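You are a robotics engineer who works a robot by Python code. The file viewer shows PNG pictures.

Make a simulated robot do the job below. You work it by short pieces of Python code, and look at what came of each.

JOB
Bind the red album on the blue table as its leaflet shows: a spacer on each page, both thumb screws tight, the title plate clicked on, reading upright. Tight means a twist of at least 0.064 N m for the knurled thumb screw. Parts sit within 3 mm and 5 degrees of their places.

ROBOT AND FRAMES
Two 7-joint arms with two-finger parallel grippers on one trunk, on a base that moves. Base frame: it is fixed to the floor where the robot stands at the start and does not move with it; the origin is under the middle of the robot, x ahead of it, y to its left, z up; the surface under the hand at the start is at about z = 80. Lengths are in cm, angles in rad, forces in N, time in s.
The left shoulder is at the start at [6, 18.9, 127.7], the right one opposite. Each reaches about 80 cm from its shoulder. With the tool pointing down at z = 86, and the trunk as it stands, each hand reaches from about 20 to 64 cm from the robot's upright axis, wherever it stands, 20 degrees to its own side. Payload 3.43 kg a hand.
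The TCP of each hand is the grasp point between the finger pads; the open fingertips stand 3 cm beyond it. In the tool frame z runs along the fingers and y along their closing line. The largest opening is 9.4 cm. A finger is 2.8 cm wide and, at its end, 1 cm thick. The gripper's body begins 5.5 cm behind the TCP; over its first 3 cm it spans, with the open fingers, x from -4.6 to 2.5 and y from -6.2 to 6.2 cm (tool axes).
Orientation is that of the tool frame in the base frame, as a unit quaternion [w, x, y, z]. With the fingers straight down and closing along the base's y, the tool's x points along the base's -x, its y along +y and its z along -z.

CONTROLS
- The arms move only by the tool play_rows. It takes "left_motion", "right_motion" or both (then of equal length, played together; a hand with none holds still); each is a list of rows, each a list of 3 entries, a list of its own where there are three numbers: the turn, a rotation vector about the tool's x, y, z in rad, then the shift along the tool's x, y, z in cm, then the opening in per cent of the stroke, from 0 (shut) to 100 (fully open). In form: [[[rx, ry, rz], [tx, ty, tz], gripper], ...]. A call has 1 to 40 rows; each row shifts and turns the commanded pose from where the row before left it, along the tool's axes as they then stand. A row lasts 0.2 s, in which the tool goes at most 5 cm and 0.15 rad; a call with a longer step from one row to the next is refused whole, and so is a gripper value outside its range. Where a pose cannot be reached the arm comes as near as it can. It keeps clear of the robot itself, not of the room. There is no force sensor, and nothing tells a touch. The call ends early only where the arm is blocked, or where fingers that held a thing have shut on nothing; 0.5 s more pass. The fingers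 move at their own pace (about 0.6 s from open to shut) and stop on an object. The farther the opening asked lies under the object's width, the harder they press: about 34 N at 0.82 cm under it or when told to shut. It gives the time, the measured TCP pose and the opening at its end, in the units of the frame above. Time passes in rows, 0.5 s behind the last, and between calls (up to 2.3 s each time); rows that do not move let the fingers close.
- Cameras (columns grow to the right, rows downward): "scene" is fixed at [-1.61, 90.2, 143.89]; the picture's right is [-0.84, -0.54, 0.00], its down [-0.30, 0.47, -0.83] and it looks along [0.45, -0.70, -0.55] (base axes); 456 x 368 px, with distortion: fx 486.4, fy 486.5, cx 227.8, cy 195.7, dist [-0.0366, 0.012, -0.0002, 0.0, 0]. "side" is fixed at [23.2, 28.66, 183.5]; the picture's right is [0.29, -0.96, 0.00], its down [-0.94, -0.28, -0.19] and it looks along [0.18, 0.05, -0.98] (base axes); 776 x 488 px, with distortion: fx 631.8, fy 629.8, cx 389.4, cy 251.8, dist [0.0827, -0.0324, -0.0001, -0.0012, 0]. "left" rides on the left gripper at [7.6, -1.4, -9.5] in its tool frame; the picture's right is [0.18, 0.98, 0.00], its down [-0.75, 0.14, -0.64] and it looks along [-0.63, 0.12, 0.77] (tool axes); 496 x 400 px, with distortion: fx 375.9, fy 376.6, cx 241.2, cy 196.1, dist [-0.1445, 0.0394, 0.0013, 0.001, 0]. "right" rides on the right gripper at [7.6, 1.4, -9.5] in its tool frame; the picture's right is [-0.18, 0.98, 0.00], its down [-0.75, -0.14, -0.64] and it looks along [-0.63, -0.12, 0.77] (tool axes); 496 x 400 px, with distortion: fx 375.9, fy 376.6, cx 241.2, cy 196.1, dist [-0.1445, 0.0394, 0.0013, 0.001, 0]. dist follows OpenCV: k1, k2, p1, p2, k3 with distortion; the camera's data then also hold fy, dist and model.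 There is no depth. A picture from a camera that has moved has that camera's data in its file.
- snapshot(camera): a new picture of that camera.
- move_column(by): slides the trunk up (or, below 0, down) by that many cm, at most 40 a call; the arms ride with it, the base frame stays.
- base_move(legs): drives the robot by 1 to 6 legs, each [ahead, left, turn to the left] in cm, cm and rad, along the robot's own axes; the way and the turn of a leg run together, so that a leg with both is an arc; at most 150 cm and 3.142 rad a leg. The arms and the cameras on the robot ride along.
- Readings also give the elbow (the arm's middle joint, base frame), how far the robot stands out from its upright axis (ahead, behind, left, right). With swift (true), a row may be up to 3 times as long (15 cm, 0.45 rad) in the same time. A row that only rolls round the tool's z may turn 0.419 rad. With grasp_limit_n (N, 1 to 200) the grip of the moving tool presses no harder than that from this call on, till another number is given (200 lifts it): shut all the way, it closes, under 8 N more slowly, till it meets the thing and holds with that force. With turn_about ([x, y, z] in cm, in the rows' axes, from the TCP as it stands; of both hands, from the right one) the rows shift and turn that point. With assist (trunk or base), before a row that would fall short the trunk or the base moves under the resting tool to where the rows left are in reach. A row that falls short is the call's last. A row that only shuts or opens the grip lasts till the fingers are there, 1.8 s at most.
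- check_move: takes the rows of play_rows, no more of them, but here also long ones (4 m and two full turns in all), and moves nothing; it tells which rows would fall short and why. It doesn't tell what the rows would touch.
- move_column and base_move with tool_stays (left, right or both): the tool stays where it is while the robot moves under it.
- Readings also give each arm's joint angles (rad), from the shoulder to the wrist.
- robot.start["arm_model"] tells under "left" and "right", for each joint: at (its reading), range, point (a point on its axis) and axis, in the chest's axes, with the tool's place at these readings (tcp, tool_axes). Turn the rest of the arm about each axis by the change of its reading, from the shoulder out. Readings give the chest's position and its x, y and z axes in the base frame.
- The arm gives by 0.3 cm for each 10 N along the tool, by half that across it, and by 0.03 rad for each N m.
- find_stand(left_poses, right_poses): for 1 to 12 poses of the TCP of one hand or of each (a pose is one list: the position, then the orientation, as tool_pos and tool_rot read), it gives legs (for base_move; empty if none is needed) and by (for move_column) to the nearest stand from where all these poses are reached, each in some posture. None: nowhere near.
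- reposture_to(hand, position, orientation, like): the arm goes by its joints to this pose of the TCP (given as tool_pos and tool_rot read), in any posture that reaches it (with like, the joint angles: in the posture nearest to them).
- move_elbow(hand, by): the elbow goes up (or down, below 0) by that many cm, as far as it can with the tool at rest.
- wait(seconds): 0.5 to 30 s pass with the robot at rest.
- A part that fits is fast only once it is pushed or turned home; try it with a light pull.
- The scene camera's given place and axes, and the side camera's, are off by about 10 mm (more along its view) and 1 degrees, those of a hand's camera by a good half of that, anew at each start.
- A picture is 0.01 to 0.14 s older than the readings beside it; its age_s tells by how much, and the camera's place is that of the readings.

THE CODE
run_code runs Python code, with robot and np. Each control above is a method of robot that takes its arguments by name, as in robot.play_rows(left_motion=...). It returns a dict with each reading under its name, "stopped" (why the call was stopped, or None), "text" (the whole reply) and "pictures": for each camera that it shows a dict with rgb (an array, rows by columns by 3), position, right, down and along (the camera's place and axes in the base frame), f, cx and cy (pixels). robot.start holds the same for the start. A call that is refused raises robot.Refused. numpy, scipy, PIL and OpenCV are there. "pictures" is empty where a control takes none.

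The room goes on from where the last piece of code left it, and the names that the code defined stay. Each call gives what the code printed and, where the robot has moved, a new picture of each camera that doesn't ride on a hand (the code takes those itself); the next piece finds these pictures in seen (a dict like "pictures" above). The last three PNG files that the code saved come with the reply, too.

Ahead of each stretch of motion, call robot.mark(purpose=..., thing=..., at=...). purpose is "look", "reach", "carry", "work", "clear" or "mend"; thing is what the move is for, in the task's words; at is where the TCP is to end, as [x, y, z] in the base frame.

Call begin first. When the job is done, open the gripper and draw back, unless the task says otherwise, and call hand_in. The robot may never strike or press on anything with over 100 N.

Request:
begin()

```text
The code runs in /workdir/runs/start0.
time_s: 0.0
left_tool_pos: [28.48, 38.27, 112.93]
left_tool_rot: [-0.001, 0.0, 1.0, -0.001]
left_grip_width: 9.38
left_joint angles: [0.714, -0.023, 0.654, 1.927, 0.0, 0.583, -0.714]
left_elbow: [14.9, 26.53, 154.26]
right_tool_pos: [34.92, 1.95, 107.7]
right_tool_rot: [-0.002, 0.0, 1.0, -0.001]
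right_grip_width: 9.39
right_joint angles: [-0.621, 0.44, 0.337, 1.904, 0.0, 0.461, 0.621]
right_elbow: [22.68, -6.96, 150.95]
trunk travel left (down, up): [-84.9, 14.1]
robot x, y, heading: [-0.11, 0.29, -0.001]
stands out: [40.4, 23.0, 44.6, 27.9]
chest position: [0.2, 0.07, 127.68]
chest axes: [[1.0, 0.0, -0.001], [0.0, 1.0, -0.0011], [0.001, 0.0011, 1.0]]
at 0 s; pictures: scene, side
```

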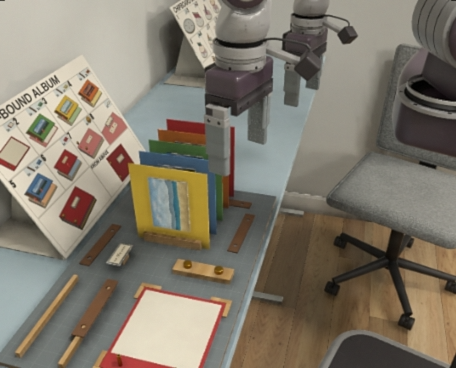

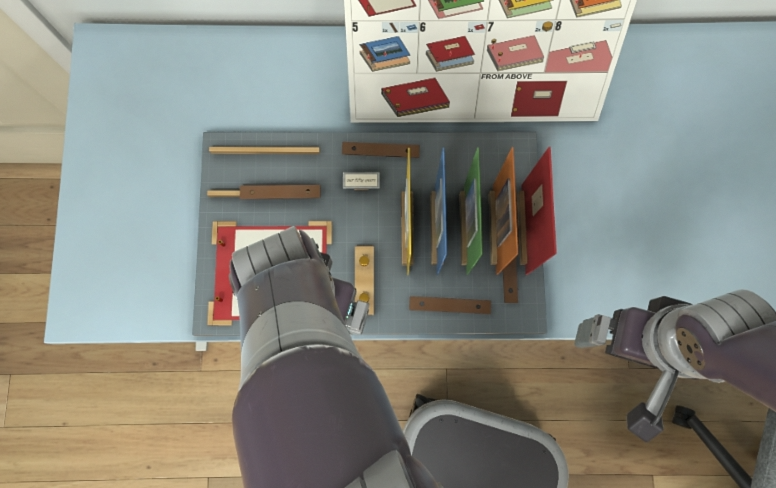

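```python
import cv2, json
from PIL import Image
s=robot.start
print(s.keys())
for k,v in s.items():
    if k not in('pictures','text'): print(k,v)
for k,p in s['pictures'].items():
    print(k,{a:(b if a!='rgb' else b.shape) for a,b in p.items()})
def save(img,name,sc=1,crop=None):
    if crop: img=img[crop[1]:crop[3],crop[0]:crop[2]]
    im=cv2.resize(np.ascontiguousarray(img),None,fx=sc,fy=sc,interpolation=cv2.INTER_CUBIC)
    Image.fromarray(im).save(name)
save(s['pictures']['scene']['rgb'],'a.png',3)
L=robot.snapshot(camera='left');R=robot.snapshot(camera='right')
print(L.keys(), L['text'])
print({a:(b if a!='rgb' else b.shape) for a,b in L['pictures']['left'].items()})
save(L['pictures']['left']['rgb'],'b.png',2);save(R['pictures']['right']['rgb'],'c.png',2)
```

```text
dict_keys(['stopped', 'text', 'time_s', 'left_tool_pos', 'left_tool_rot', 'left_grip_width', 'left_joint angles', 'left_elbow', 'right_tool_pos', 'right_tool_rot', 'right_grip_width', 'right_joint angles', 'right_elbow', 'trunk travel left (down, up)', 'robot x, y, heading', 'stands out', 'chest position', 'chest axes', 'pictures', 'arm_model'])
stopped None
time_s 0.0
left_tool_pos [28.48, 38.27, 112.93]
left_tool_rot [-0.001, 0.0, 1.0, -0.001]
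left_grip_width 9.38
left_joint angles [0.714, -0.023, 0.654, 1.927, 0.0, 0.583, -0.714]
left_elbow [14.9, 26.53, 154.26]
right_tool_pos [34.92, 1.95, 107.7]
right_tool_rot [-0.002, 0.0, 1.0, -0.001]
right_grip_width 9.39
right_joint angles [-0.621, 0.44, 0.337, 1.904, 0.0, 0.461, 0.621]
right_elbow [22.68, -6.96, 150.95]
trunk travel left (down, up) [-84.9, 14.1]
robot x, y, heading [-0.11, 0.29, -0.001]
stands out [40.4, 23.0, 44.6, 27.9]
chest position [0.2, 0.07, 127.68]
chest axes [[1.0, 0.0, -0.001], [0.0, 1.0, -0.0011], [0.001, 0.0011, 1.0]]
arm_model {'left': {'at': [0.71384, -0.02339, 0.65537, 1.92597, 0.0, 0.58364, -0.71401], 'range': [[-2.25147, 2.25147], [-0.31416, 2.70526], [-0.45379, 1.65806], [0.03491, 2.56563], [-2.86234, 2.86234], [-2.00713, 0.95993], [-3.00197, 3.00197]], 'point': [[5.89, 18.75, -9.93], [5.88, 18.74, 0.07], [5.58, 18.48, 15.94], [14.77, 26.44, 26.72], [20.57, 31.46, 21.42], [28.25, 38.12, 6.08], [28.25, 38.12, -0.92]], 'axis': [[-0.001, -0.0011, 1.0], [-0.6548, 0.7558, 0.0002], [-0.6548, 0.7558, 0.0002], [-0.6548, 0.7558, 0.0002], [-0.4173, -0.3618, 0.8337], [-0.6548, 0.7558, 0.0002], [-0.0009, -0.0011, 1.0]], 'slides': [False, False, False, False, False, False, False], 'tcp': [28.26, 38.14, -14.42], 'tool_axes': [[-1.0, 0.0001, -0.0009], [0.0001, 1.0, 0.0011], [0.0009, 0.0011, -1.0]]}, 'right': {'at': [-0.62186, 0.44052, 0.3365, 1.90363, -0.00017, 0.46112, 0.62186], 'range': [[-2.25147, 2.25147], [-0.31416, 2.70526], [-0.45379, 1.65806], [0.03491, 2.56563], [-2.86234, 2.86234], [-2.00713, 0.95993], [-3.00197, 3.00197]], 'point': [[5.89, -19.02, -9.98], [5.88, -19.03, 0.02], [11.36, -15.1, 14.39], [22.41, -7.19, 23.3], [28.07, -3.13, 17.1], [34.74, 1.66, 0.64], [34.75, 1.67, -6.36]], 'axis': [[0.001, 0.0011, -1.0], [-0.5825, 0.8128, 0.0004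], [-0.5825, 0.8128, 0.0004], [-0.5825, 0.8128, 0.0004], [0.3625, 0.2602, -0.8949], [-0.5826, 0.8128, 0.0003], [0.001, 0.0011, -1.0]], 'slides': [False, False, False, False, False, False, False], 'tcp': [34.76, 1.68, -19.86], 'tool_axes': [[-1.0, -0.0001, -0.001], [-0.0001, 1.0, 0.0011], [0.001, 0.0011, -1.0]]}}
scene {'position': array([ -1.61,  90.2 , 143.89]), 'right': array([-0.8447, -0.5352,  0.    ]), 'down': array([-0.2956,  0.4666, -0.8336]), 'along': array([ 0.4461, -0.7042, -0.5524]), 'f': 486.4, 'cx': 227.8, 'cy': 195.7, 'fy': 486.5, 'dist': array([-0.0366,  0.012 , -0.0002,  0.    ,  0.    ]), 'model': 'radial', 'age_s': 0.033, 'rgb': (368, 456, 3)}
right {'position': array([ 27.37,   3.43, 117.11]), 'right': array([ 0.1824,  0.9832, -0.0017]), 'down': array([ 0.7538, -0.1387,  0.6423]), 'along': array([ 0.6313, -0.1183, -0.7665]), 'f': 375.9, 'cx': 241.2, 'cy': 196.1, 'fy': 376.6, 'dist': array([-0.1445,  0.0394,  0.0013,  0.001 ,  0.    ]), 'model': 'radial', 'age_s': 0.015, 'rgb': (400, 496, 3)}
left {'position': array([ 20.92,  37.  , 122.55]), 'right': array([-0.1842,  0.9829, -0.0013]), 'down': array([0.7542, 0.1421, 0.6411]), 'along': array([ 0.6303,  0.1171, -0.7675]), 'f': 375.9, 'cx': 241.2, 'cy': 196.1, 'fy': 376.6, 'dist': array([-0.1445,  0.0394,  0.0013,  0.001 ,  0.    ]), 'model': 'radial', 'age_s': 0.037, 'rgb': (400, 496, 3)}
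side {'position': array([ 23.2 ,  28.66, 183.5 ]), 'right': array([ 0.2863, -0.9581,  0.    ]), 'down': array([-0.9404, -0.281 , -0.1917]), 'along': array([ 0.1836,  0.0549, -0.9815]), 'f': 631.8, 'cx': 389.4, 'cy': 251.8, 'fy': 629.8, 'dist': array([ 0.0827, -0.0324, -0.0001, -0.0012,  0.    ]), 'model': 'radial', 'age_s': 0.036, 'rgb': (488, 776, 3)}
dict_keys(['stopped', 'text', 'taken', 'pictures']) taken
{'position': array([ 20.92,  37.  , 122.55]), 'right': array([-0.1842,  0.9829, -0.0013]), 'down': array([0.7542, 0.1421, 0.6411]), 'along': array([ 0.6303,  0.1171, -0.7675]), 'f': 375.9, 'cx': 241.2, 'cy': 196.1, 'fy': 376.6, 'dist': array([-0.1445,  0.0394,  0.0013,  0.001 ,  0.    ]), 'model': 'radial', 'age_s': 0.037, 'rgb': (400, 496, 3)}
at 0 s; pictures: a.png, b.png, c.png
```

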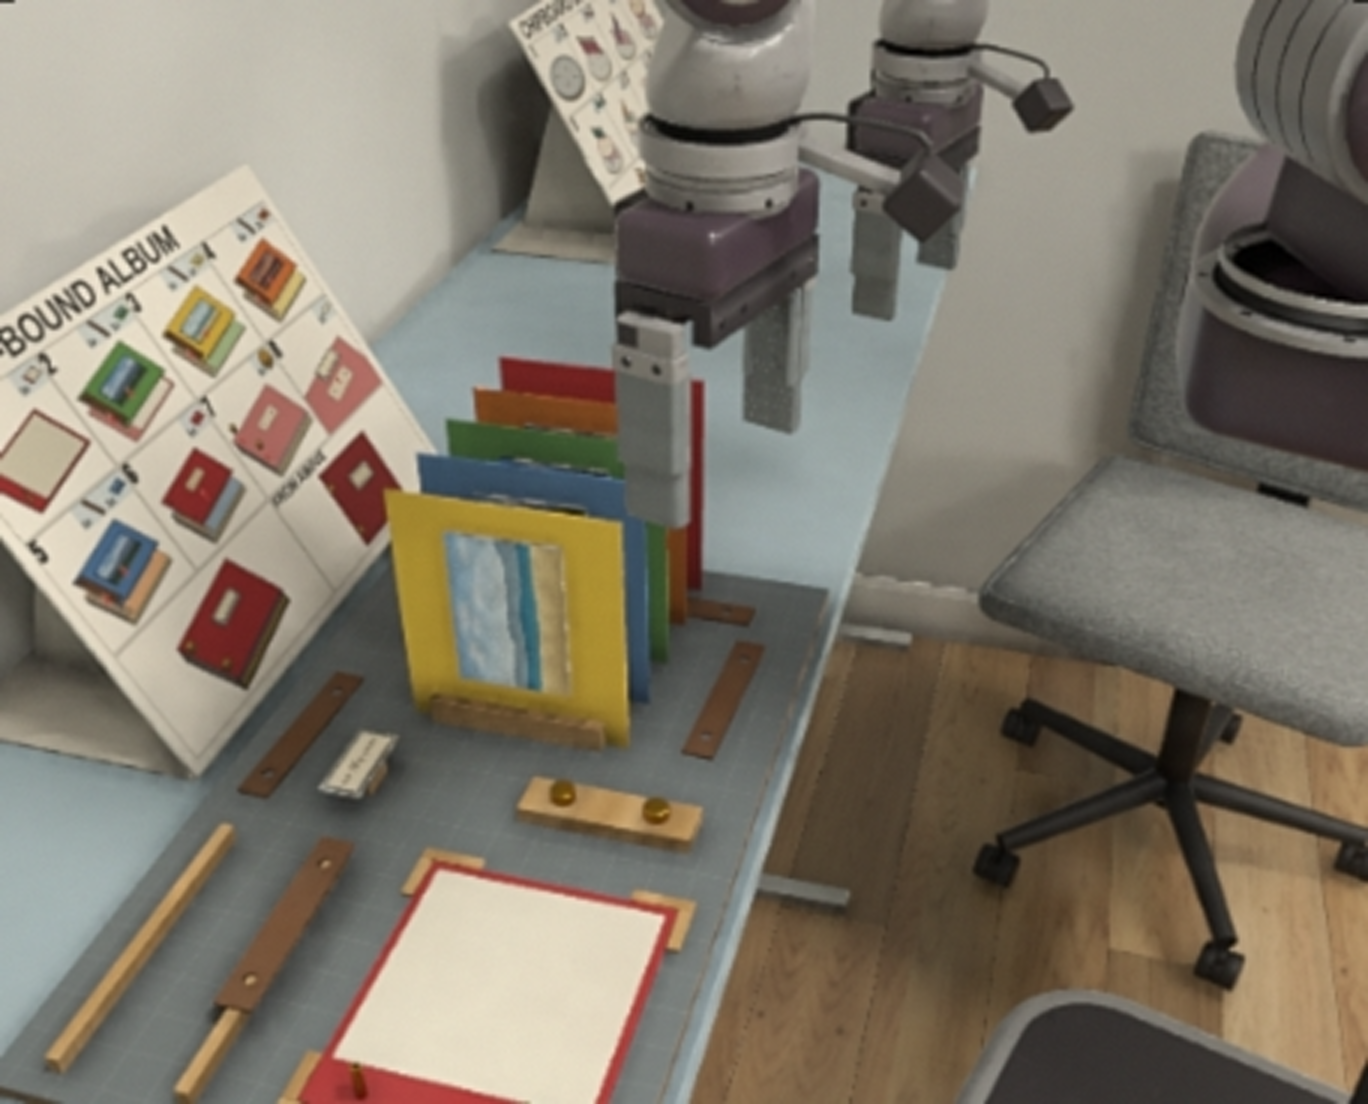

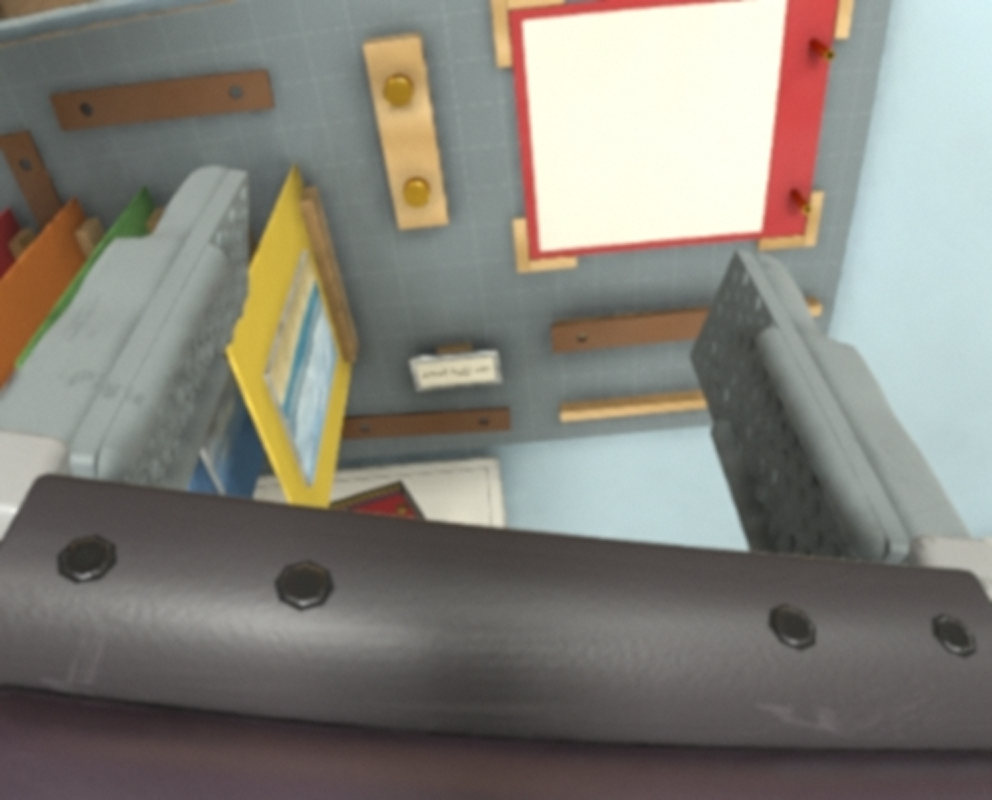

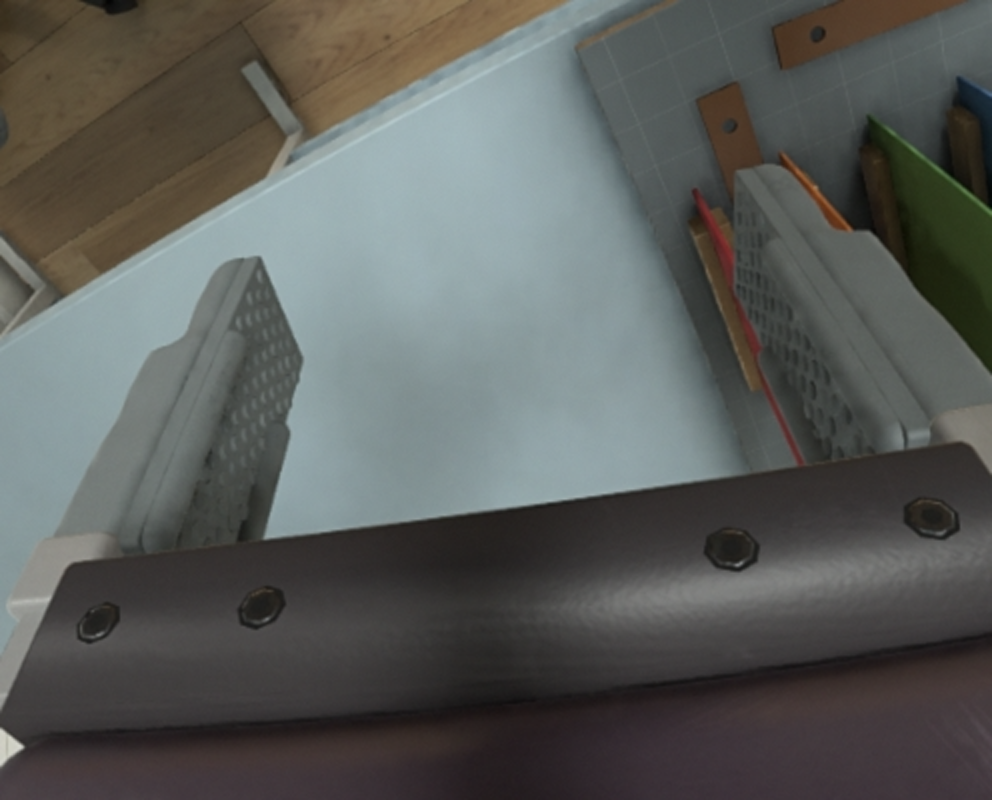

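```python
P0=s['pictures']
save(P0['side']['rgb'],'a.png',5,(340,0,640,130))
save(P0['side']['rgb'],'b.png',4,(190,120,570,350))
save(P0['scene']['rgb'],'c.png',7,(0,50,160,260))
```

```text
at 0 s; pictures: a.png, b.png, c.png
```

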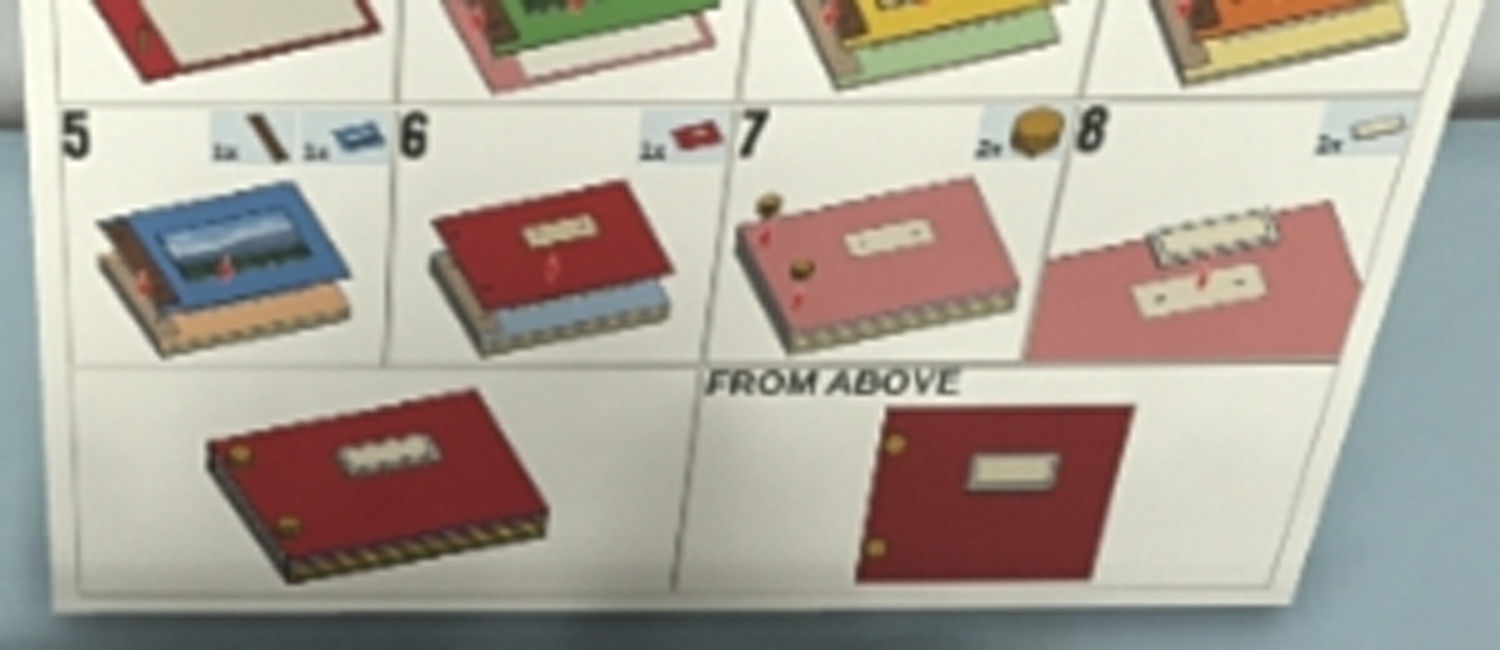

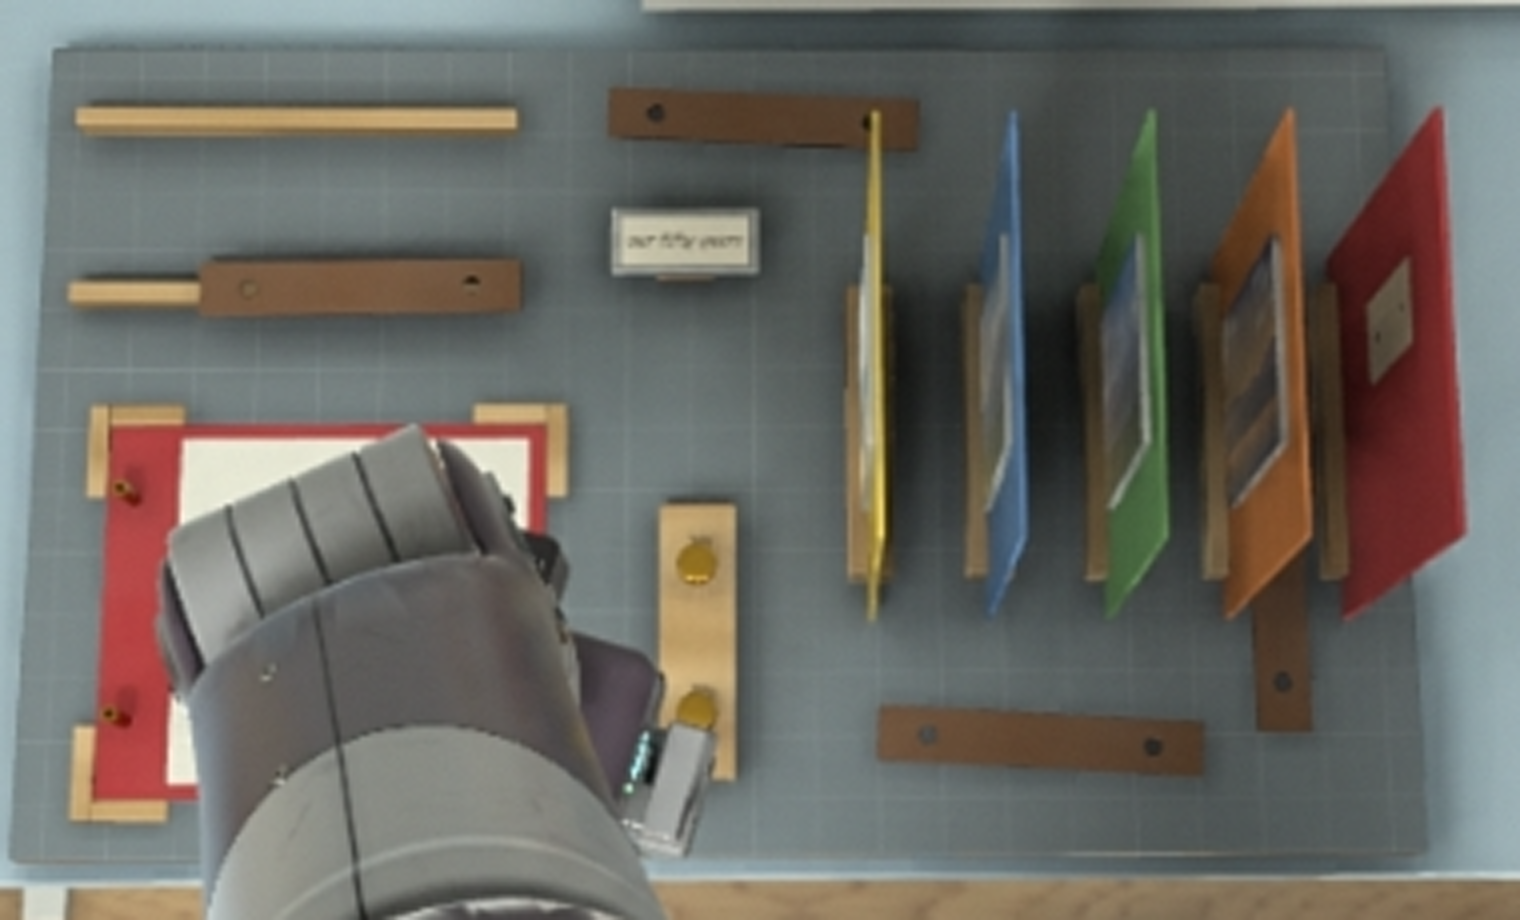

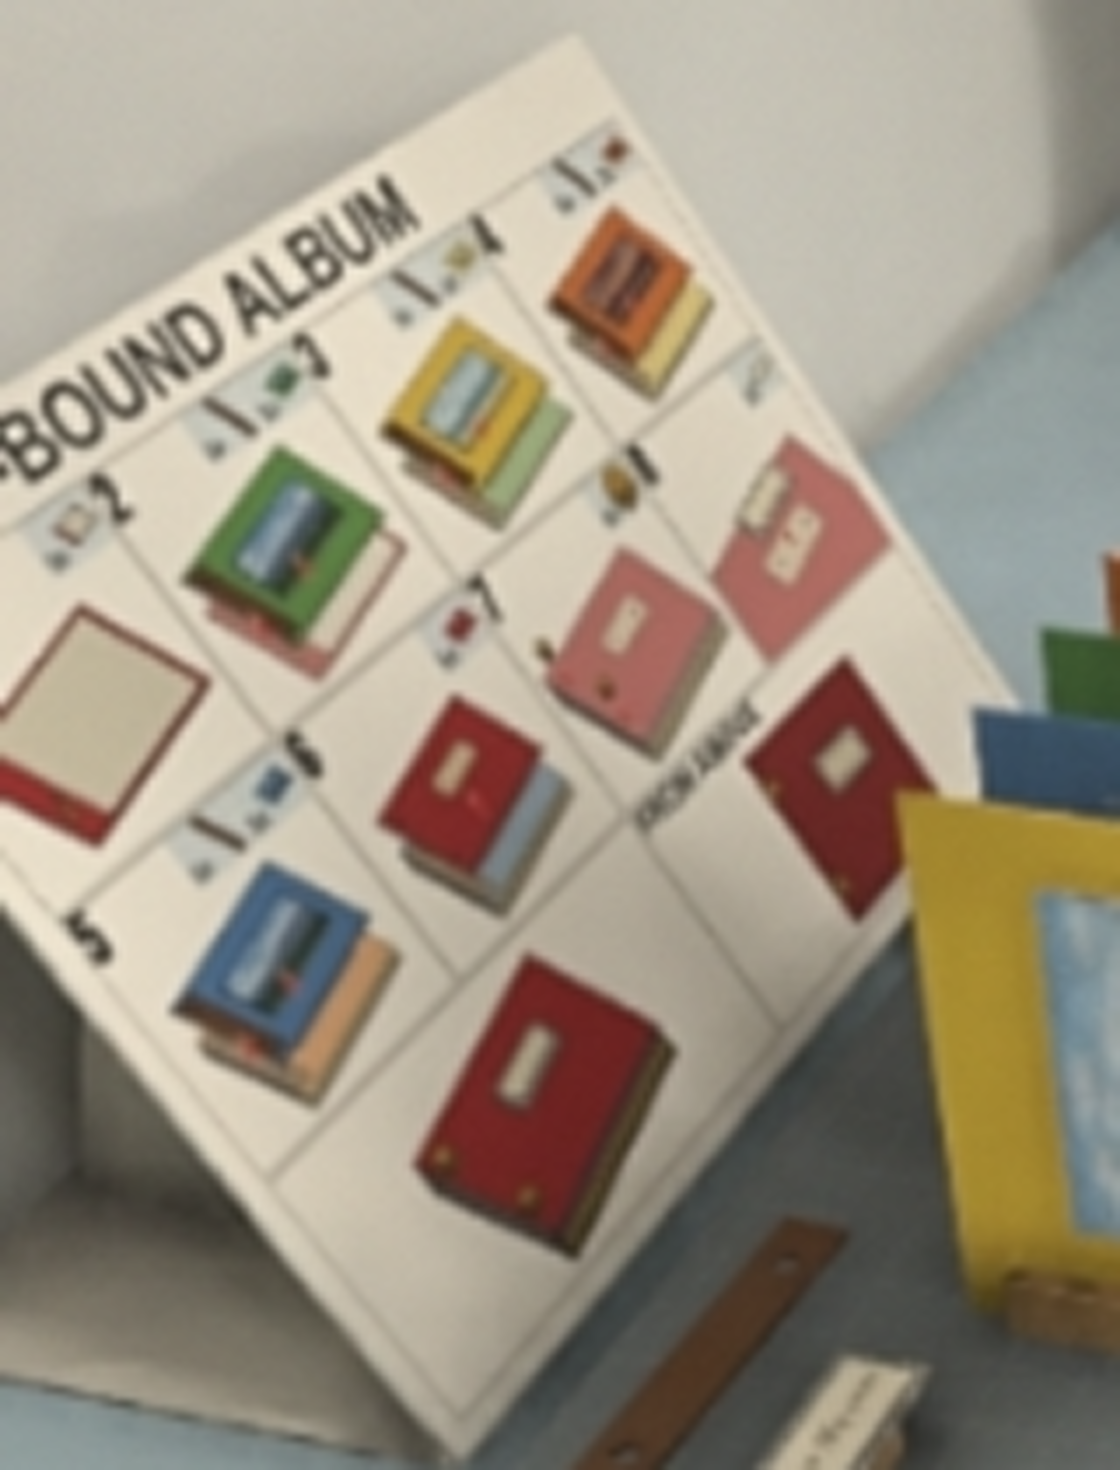

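```python
from scipy.spatial.transform import Rotation as Rot, Slerp
from scipy.optimize import least_squares
np.set_printoptions(precision=3,suppress=True,linewidth=160)
def K(p): return np.array([[p['f'],0,p['cx']],[0,p['fy'],p['cy']],[0,0,1.]])
def Rc(p):
    M=np.stack([p['right'],p['down'],p['along']],1); U_,_,Vt=np.linalg.svd(M); return U_@Vt
def ray(p,uv):
    n=cv2.undistortPointsIter(np.array([[uv]],float),K(p),np.array(p['dist']),None,None,(3,50,1e-9))[0,0]
    d=Rc(p)@np.array([n[0],n[1],1]); return np.array(p['position'],float),d/np.linalg.norm(d)
def proj(p,X):
    X=np.atleast_2d(X); c=(X-p['position'])@Rc(p)
    x=c[:,0]/c[:,2];y=c[:,1]/c[:,2];k1,k2,p1,p2,k3=p['dist'];r2=x*x+y*y;f=1+k1*r2+k2*r2*r2+k3*r2**3
    xd=x*f+2*p1*x*y+p2*(r2+2*x*x);yd=y*f+p1*(r2+2*y*y)+2*p2*x*y
    return np.stack([p['f']*xd+p['cx'],p['fy']*yd+p['cy']],1)
def onz(p,uv,z):
    o,d=ray(p,uv); return o+d*(z-o[2])/d[2]
def tri(obs):
    A=np.zeros((3,3));b=np.zeros(3)
    for p,uv in obs:
        o,d=ray(p,uv);M=np.eye(3)-np.outer(d,d);A+=M;b+=M@o
    X=np.linalg.solve(A,b); return X,[ (proj(p,X)[0]-uv).round(1) for p,uv in obs]
def snap(c,n=1):
    ps=[robot.snapshot(camera=c)['pictures'][c] for _ in range(n)]
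    p=dict(ps[-1]); p['rgb']=np.mean([q['rgb'].astype(float) for q in ps],0).round().astype(np.uint8); p['cam']=c
    if n>1: p['sd']=np.std([q['rgb'].astype(float) for q in ps],0).mean()
    return p
V0={c:snap(c,6) for c in ['scene','side','left','right']}
print({c:V0[c]['sd'] for c in V0})
def zoom(p,crop,sc,name=None,pts=None,step=10,gain=1):
    img=p['rgb'] if isinstance(p,dict) else p
    x0,y0,x1,y1=crop
    im=cv2.resize(np.ascontiguousarray(img[y0:y1,x0:x1]),None,fx=sc,fy=sc,interpolation=cv2.INTER_CUBIC)
    im=np.clip(im*float(gain),0,255).astype(np.uint8)
    for x in range(-(-x0//step)*step,x1,step):
        X=int((x-x0+.5)*sc); cv2.line(im,(X,0),(X,7),(255,255,0),1); cv2.putText(im,str(x),(X-12,20),0,.4,(255,255,0),1)
    for y in range(-(-y0//step)*step,y1,step):
        Y=int((y-y0+.5)*sc); cv2.line(im,(0,Y),(7,Y),(255,255,0),1); cv2.putText(im,str(y),(9,Y+4),0,.4,(255,255,0),1)
    if pts is not None:
        for q in pts:
            cv2.drawMarker(im,(int(round((q[0]-x0+.5)*sc-.5)),int(round((q[1]-y0+.5)*sc-.5))),(0,255,255),cv2.MARKER_CROSS,9,1)
    if name: Image.fromarray(im).save(name)
    return im
zoom(V0['scene'],(0,190,280,368),5,'a.png')
zoom(V0['left'],(170,0,440,230),5,'b.png')
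zoom(V0['side'],(195,200,395,345),7,'c.png')
```

```text
{'scene': np.float64(0.6733818430585852), 'side': np.float64(0.728129822366201), 'left': np.float64(7.017238326553917), 'right': np.float64(3.8076922718315886)}
at 0 s; pictures: a.png, b.png, c.png
```

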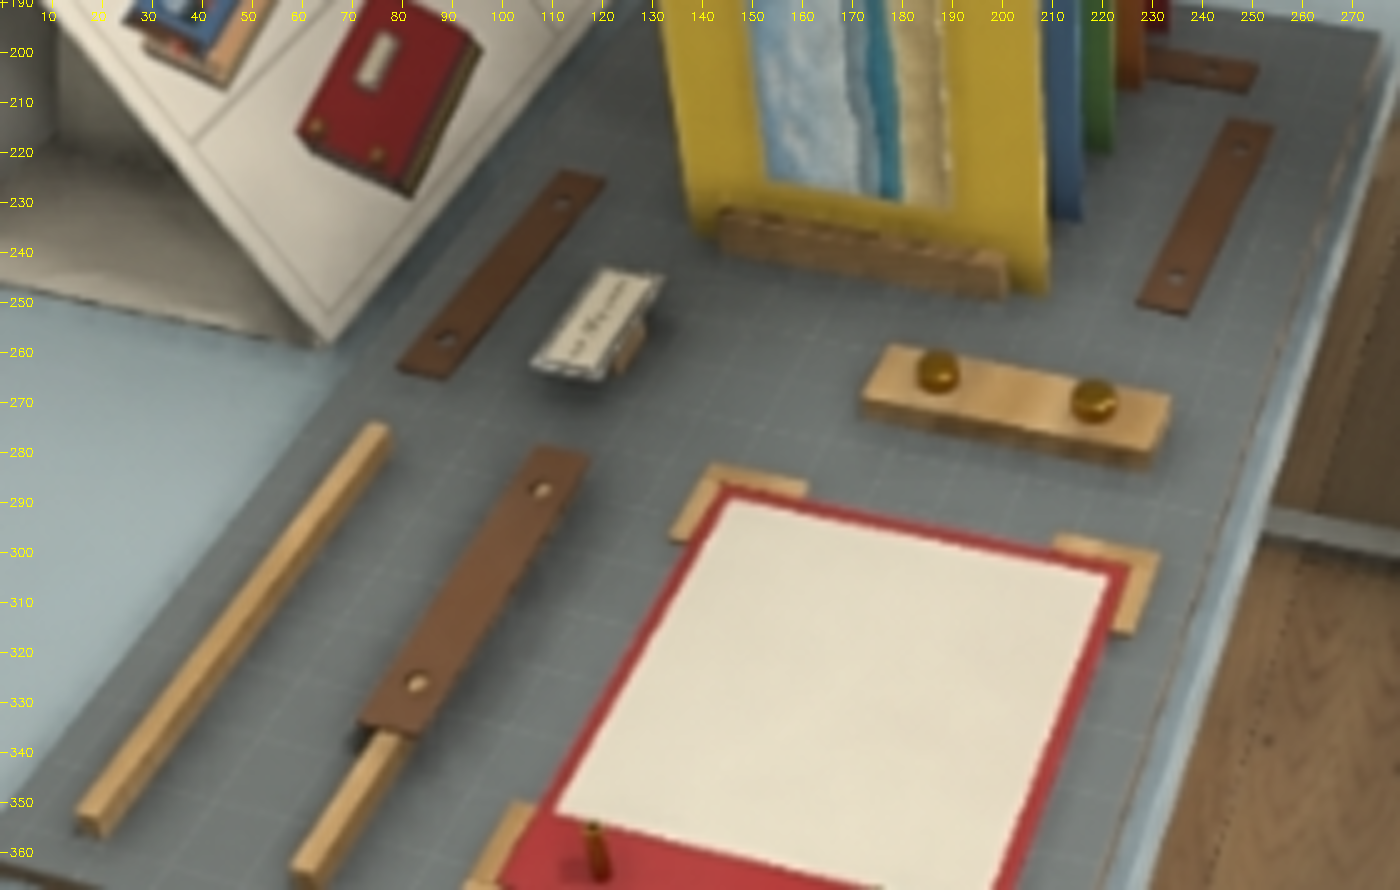

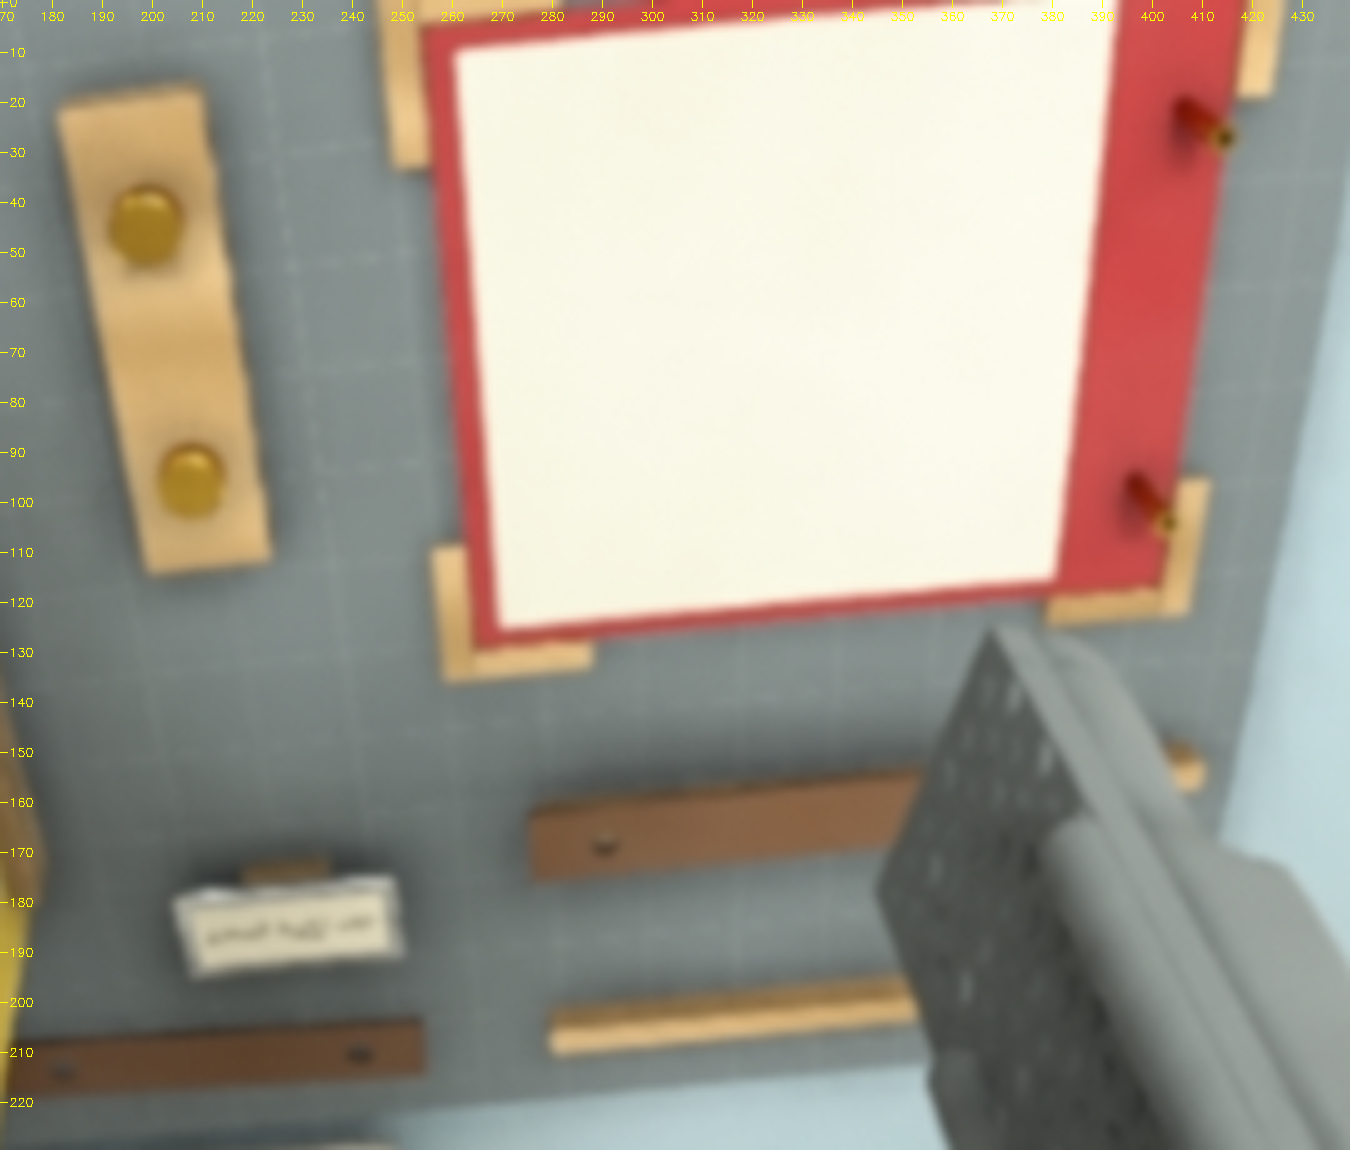

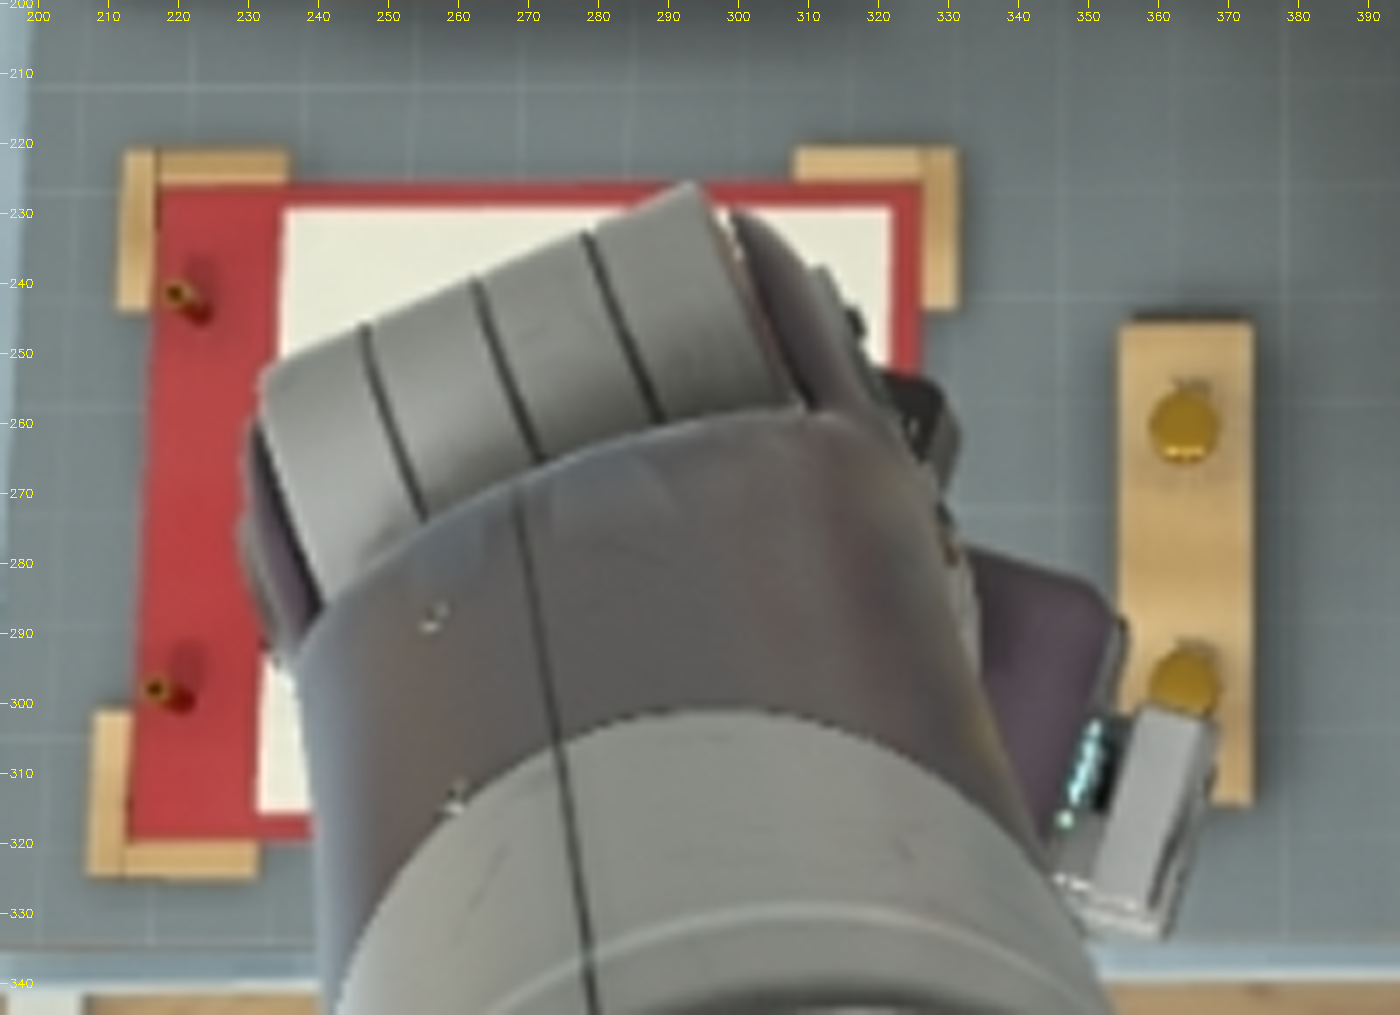

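```python
zoom(V0['side'],(330,120,570,345),6,'a.png')
zoom(V0['right'],(280,0,496,240),5,'b.png',gain=1.5)
zoom(V0['left'],(0,0,230,260),5,'c.png',gain=1.2)
```

```text
at 0 s; pictures: a.png, b.png, c.png
```

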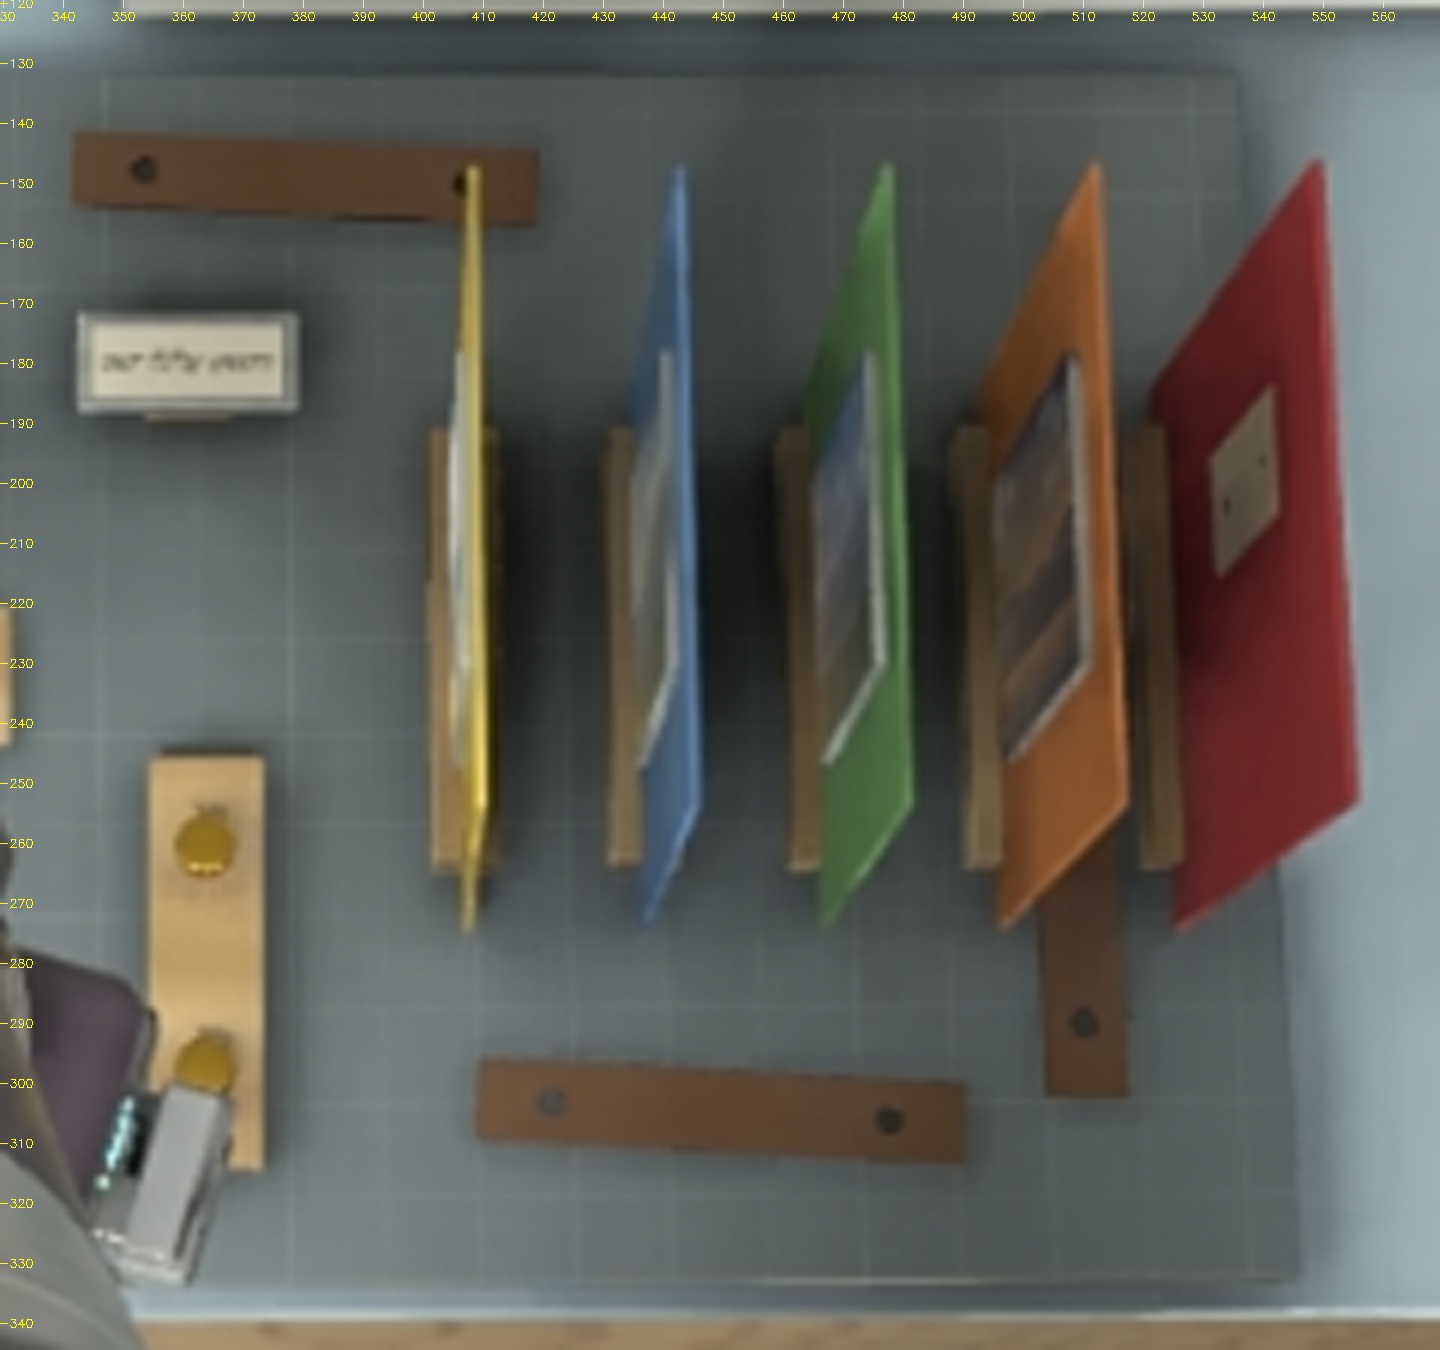

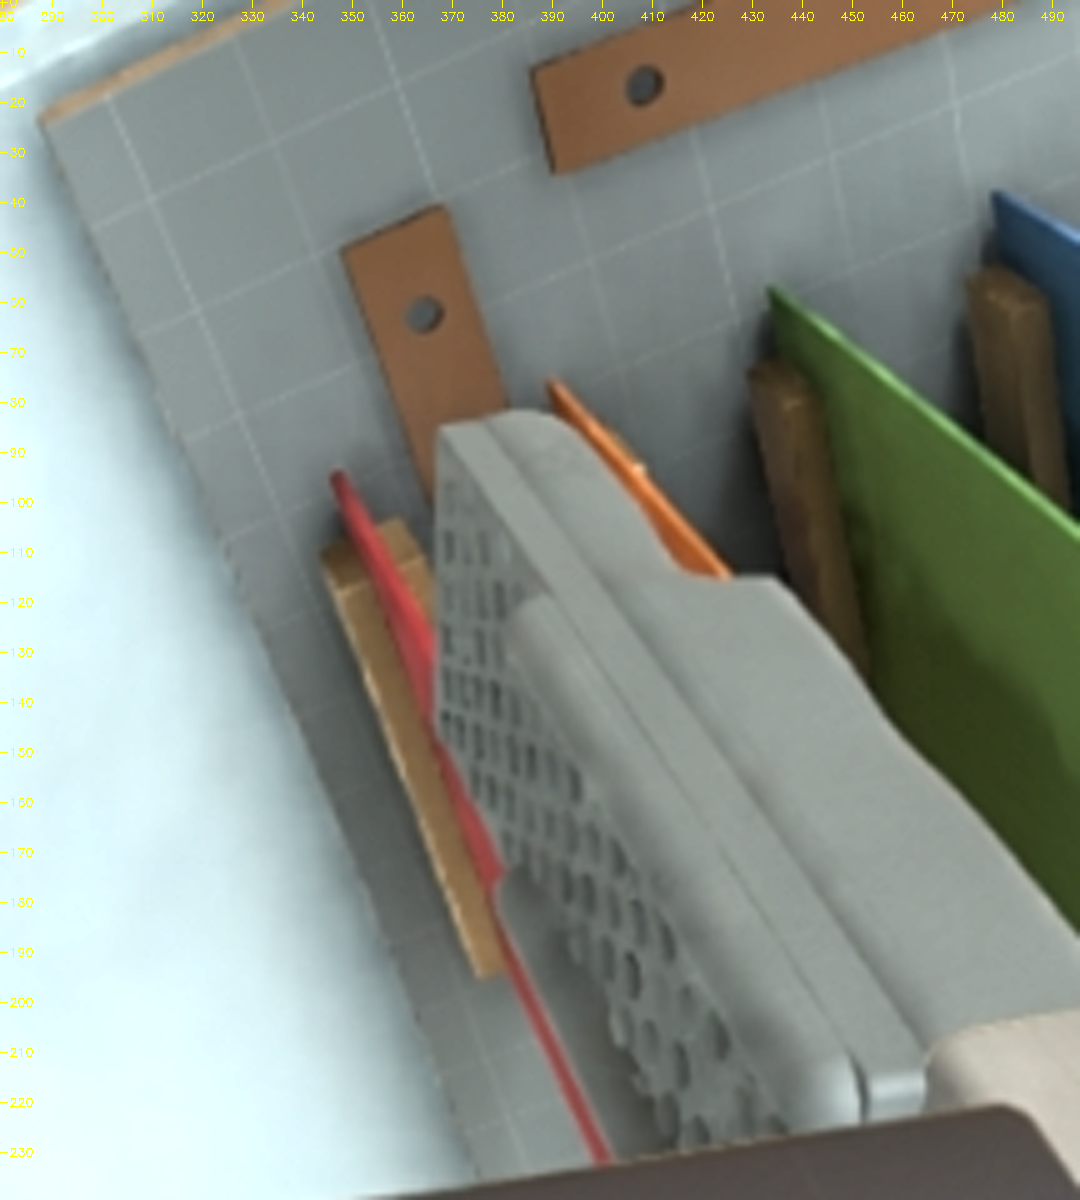

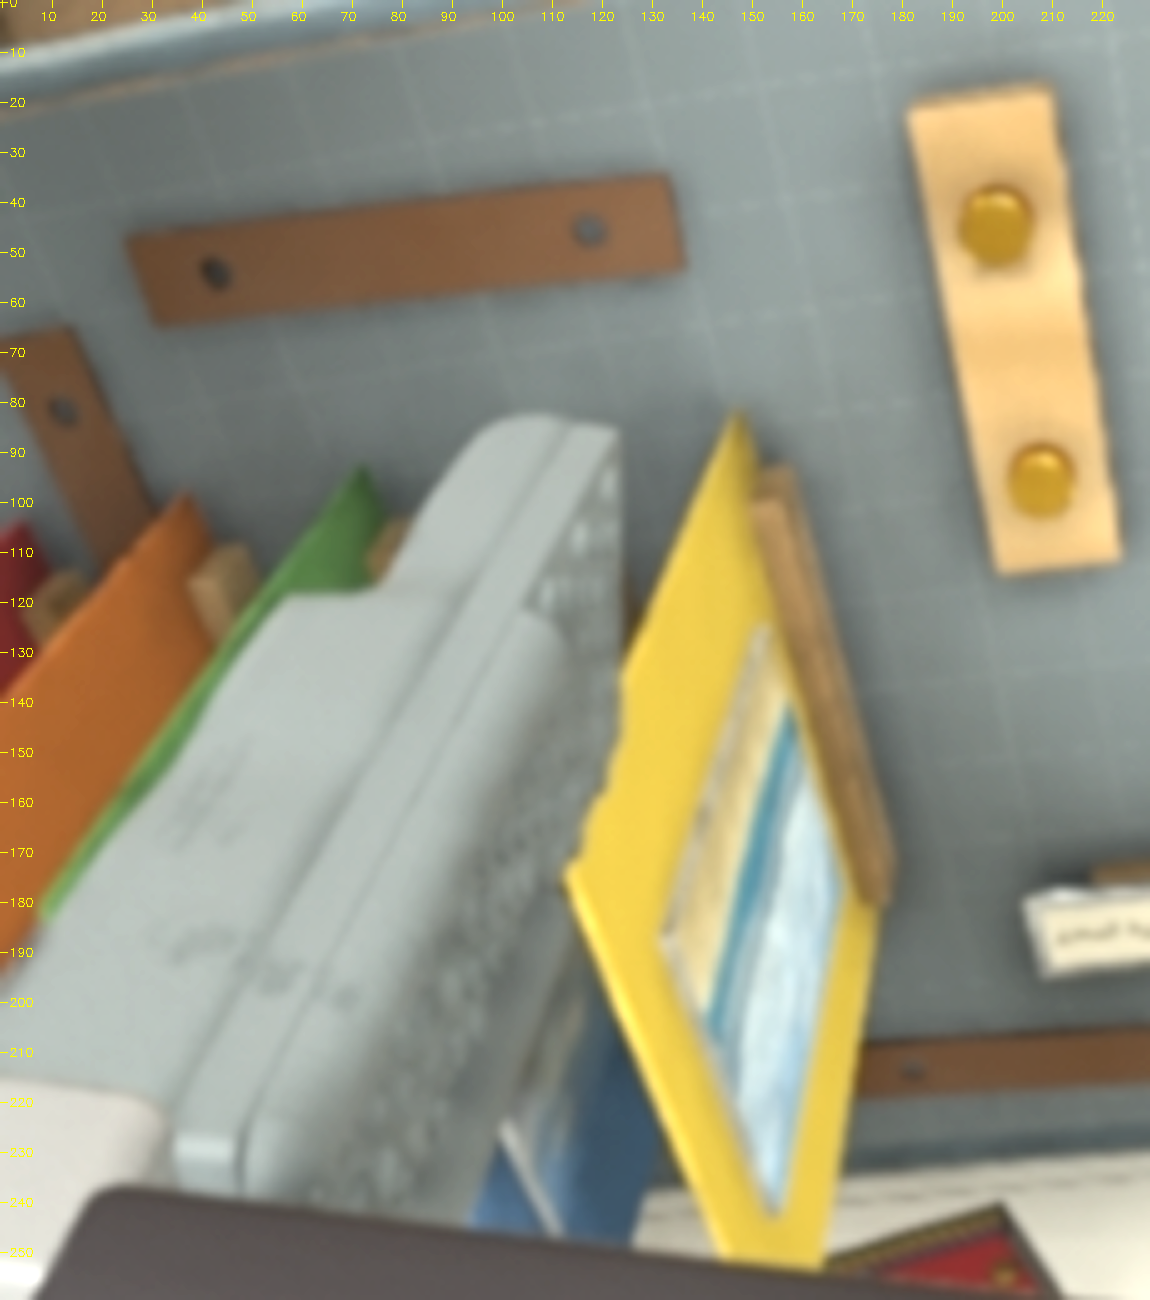

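```python
zoom(V0['side'],(195,120,395,220),7,'a.png')
zoom(V0['scene'],(115,90,295,260),7,'b.png',gain=1.3)
```

```text
at 0 s; pictures: a.png, b.png
```

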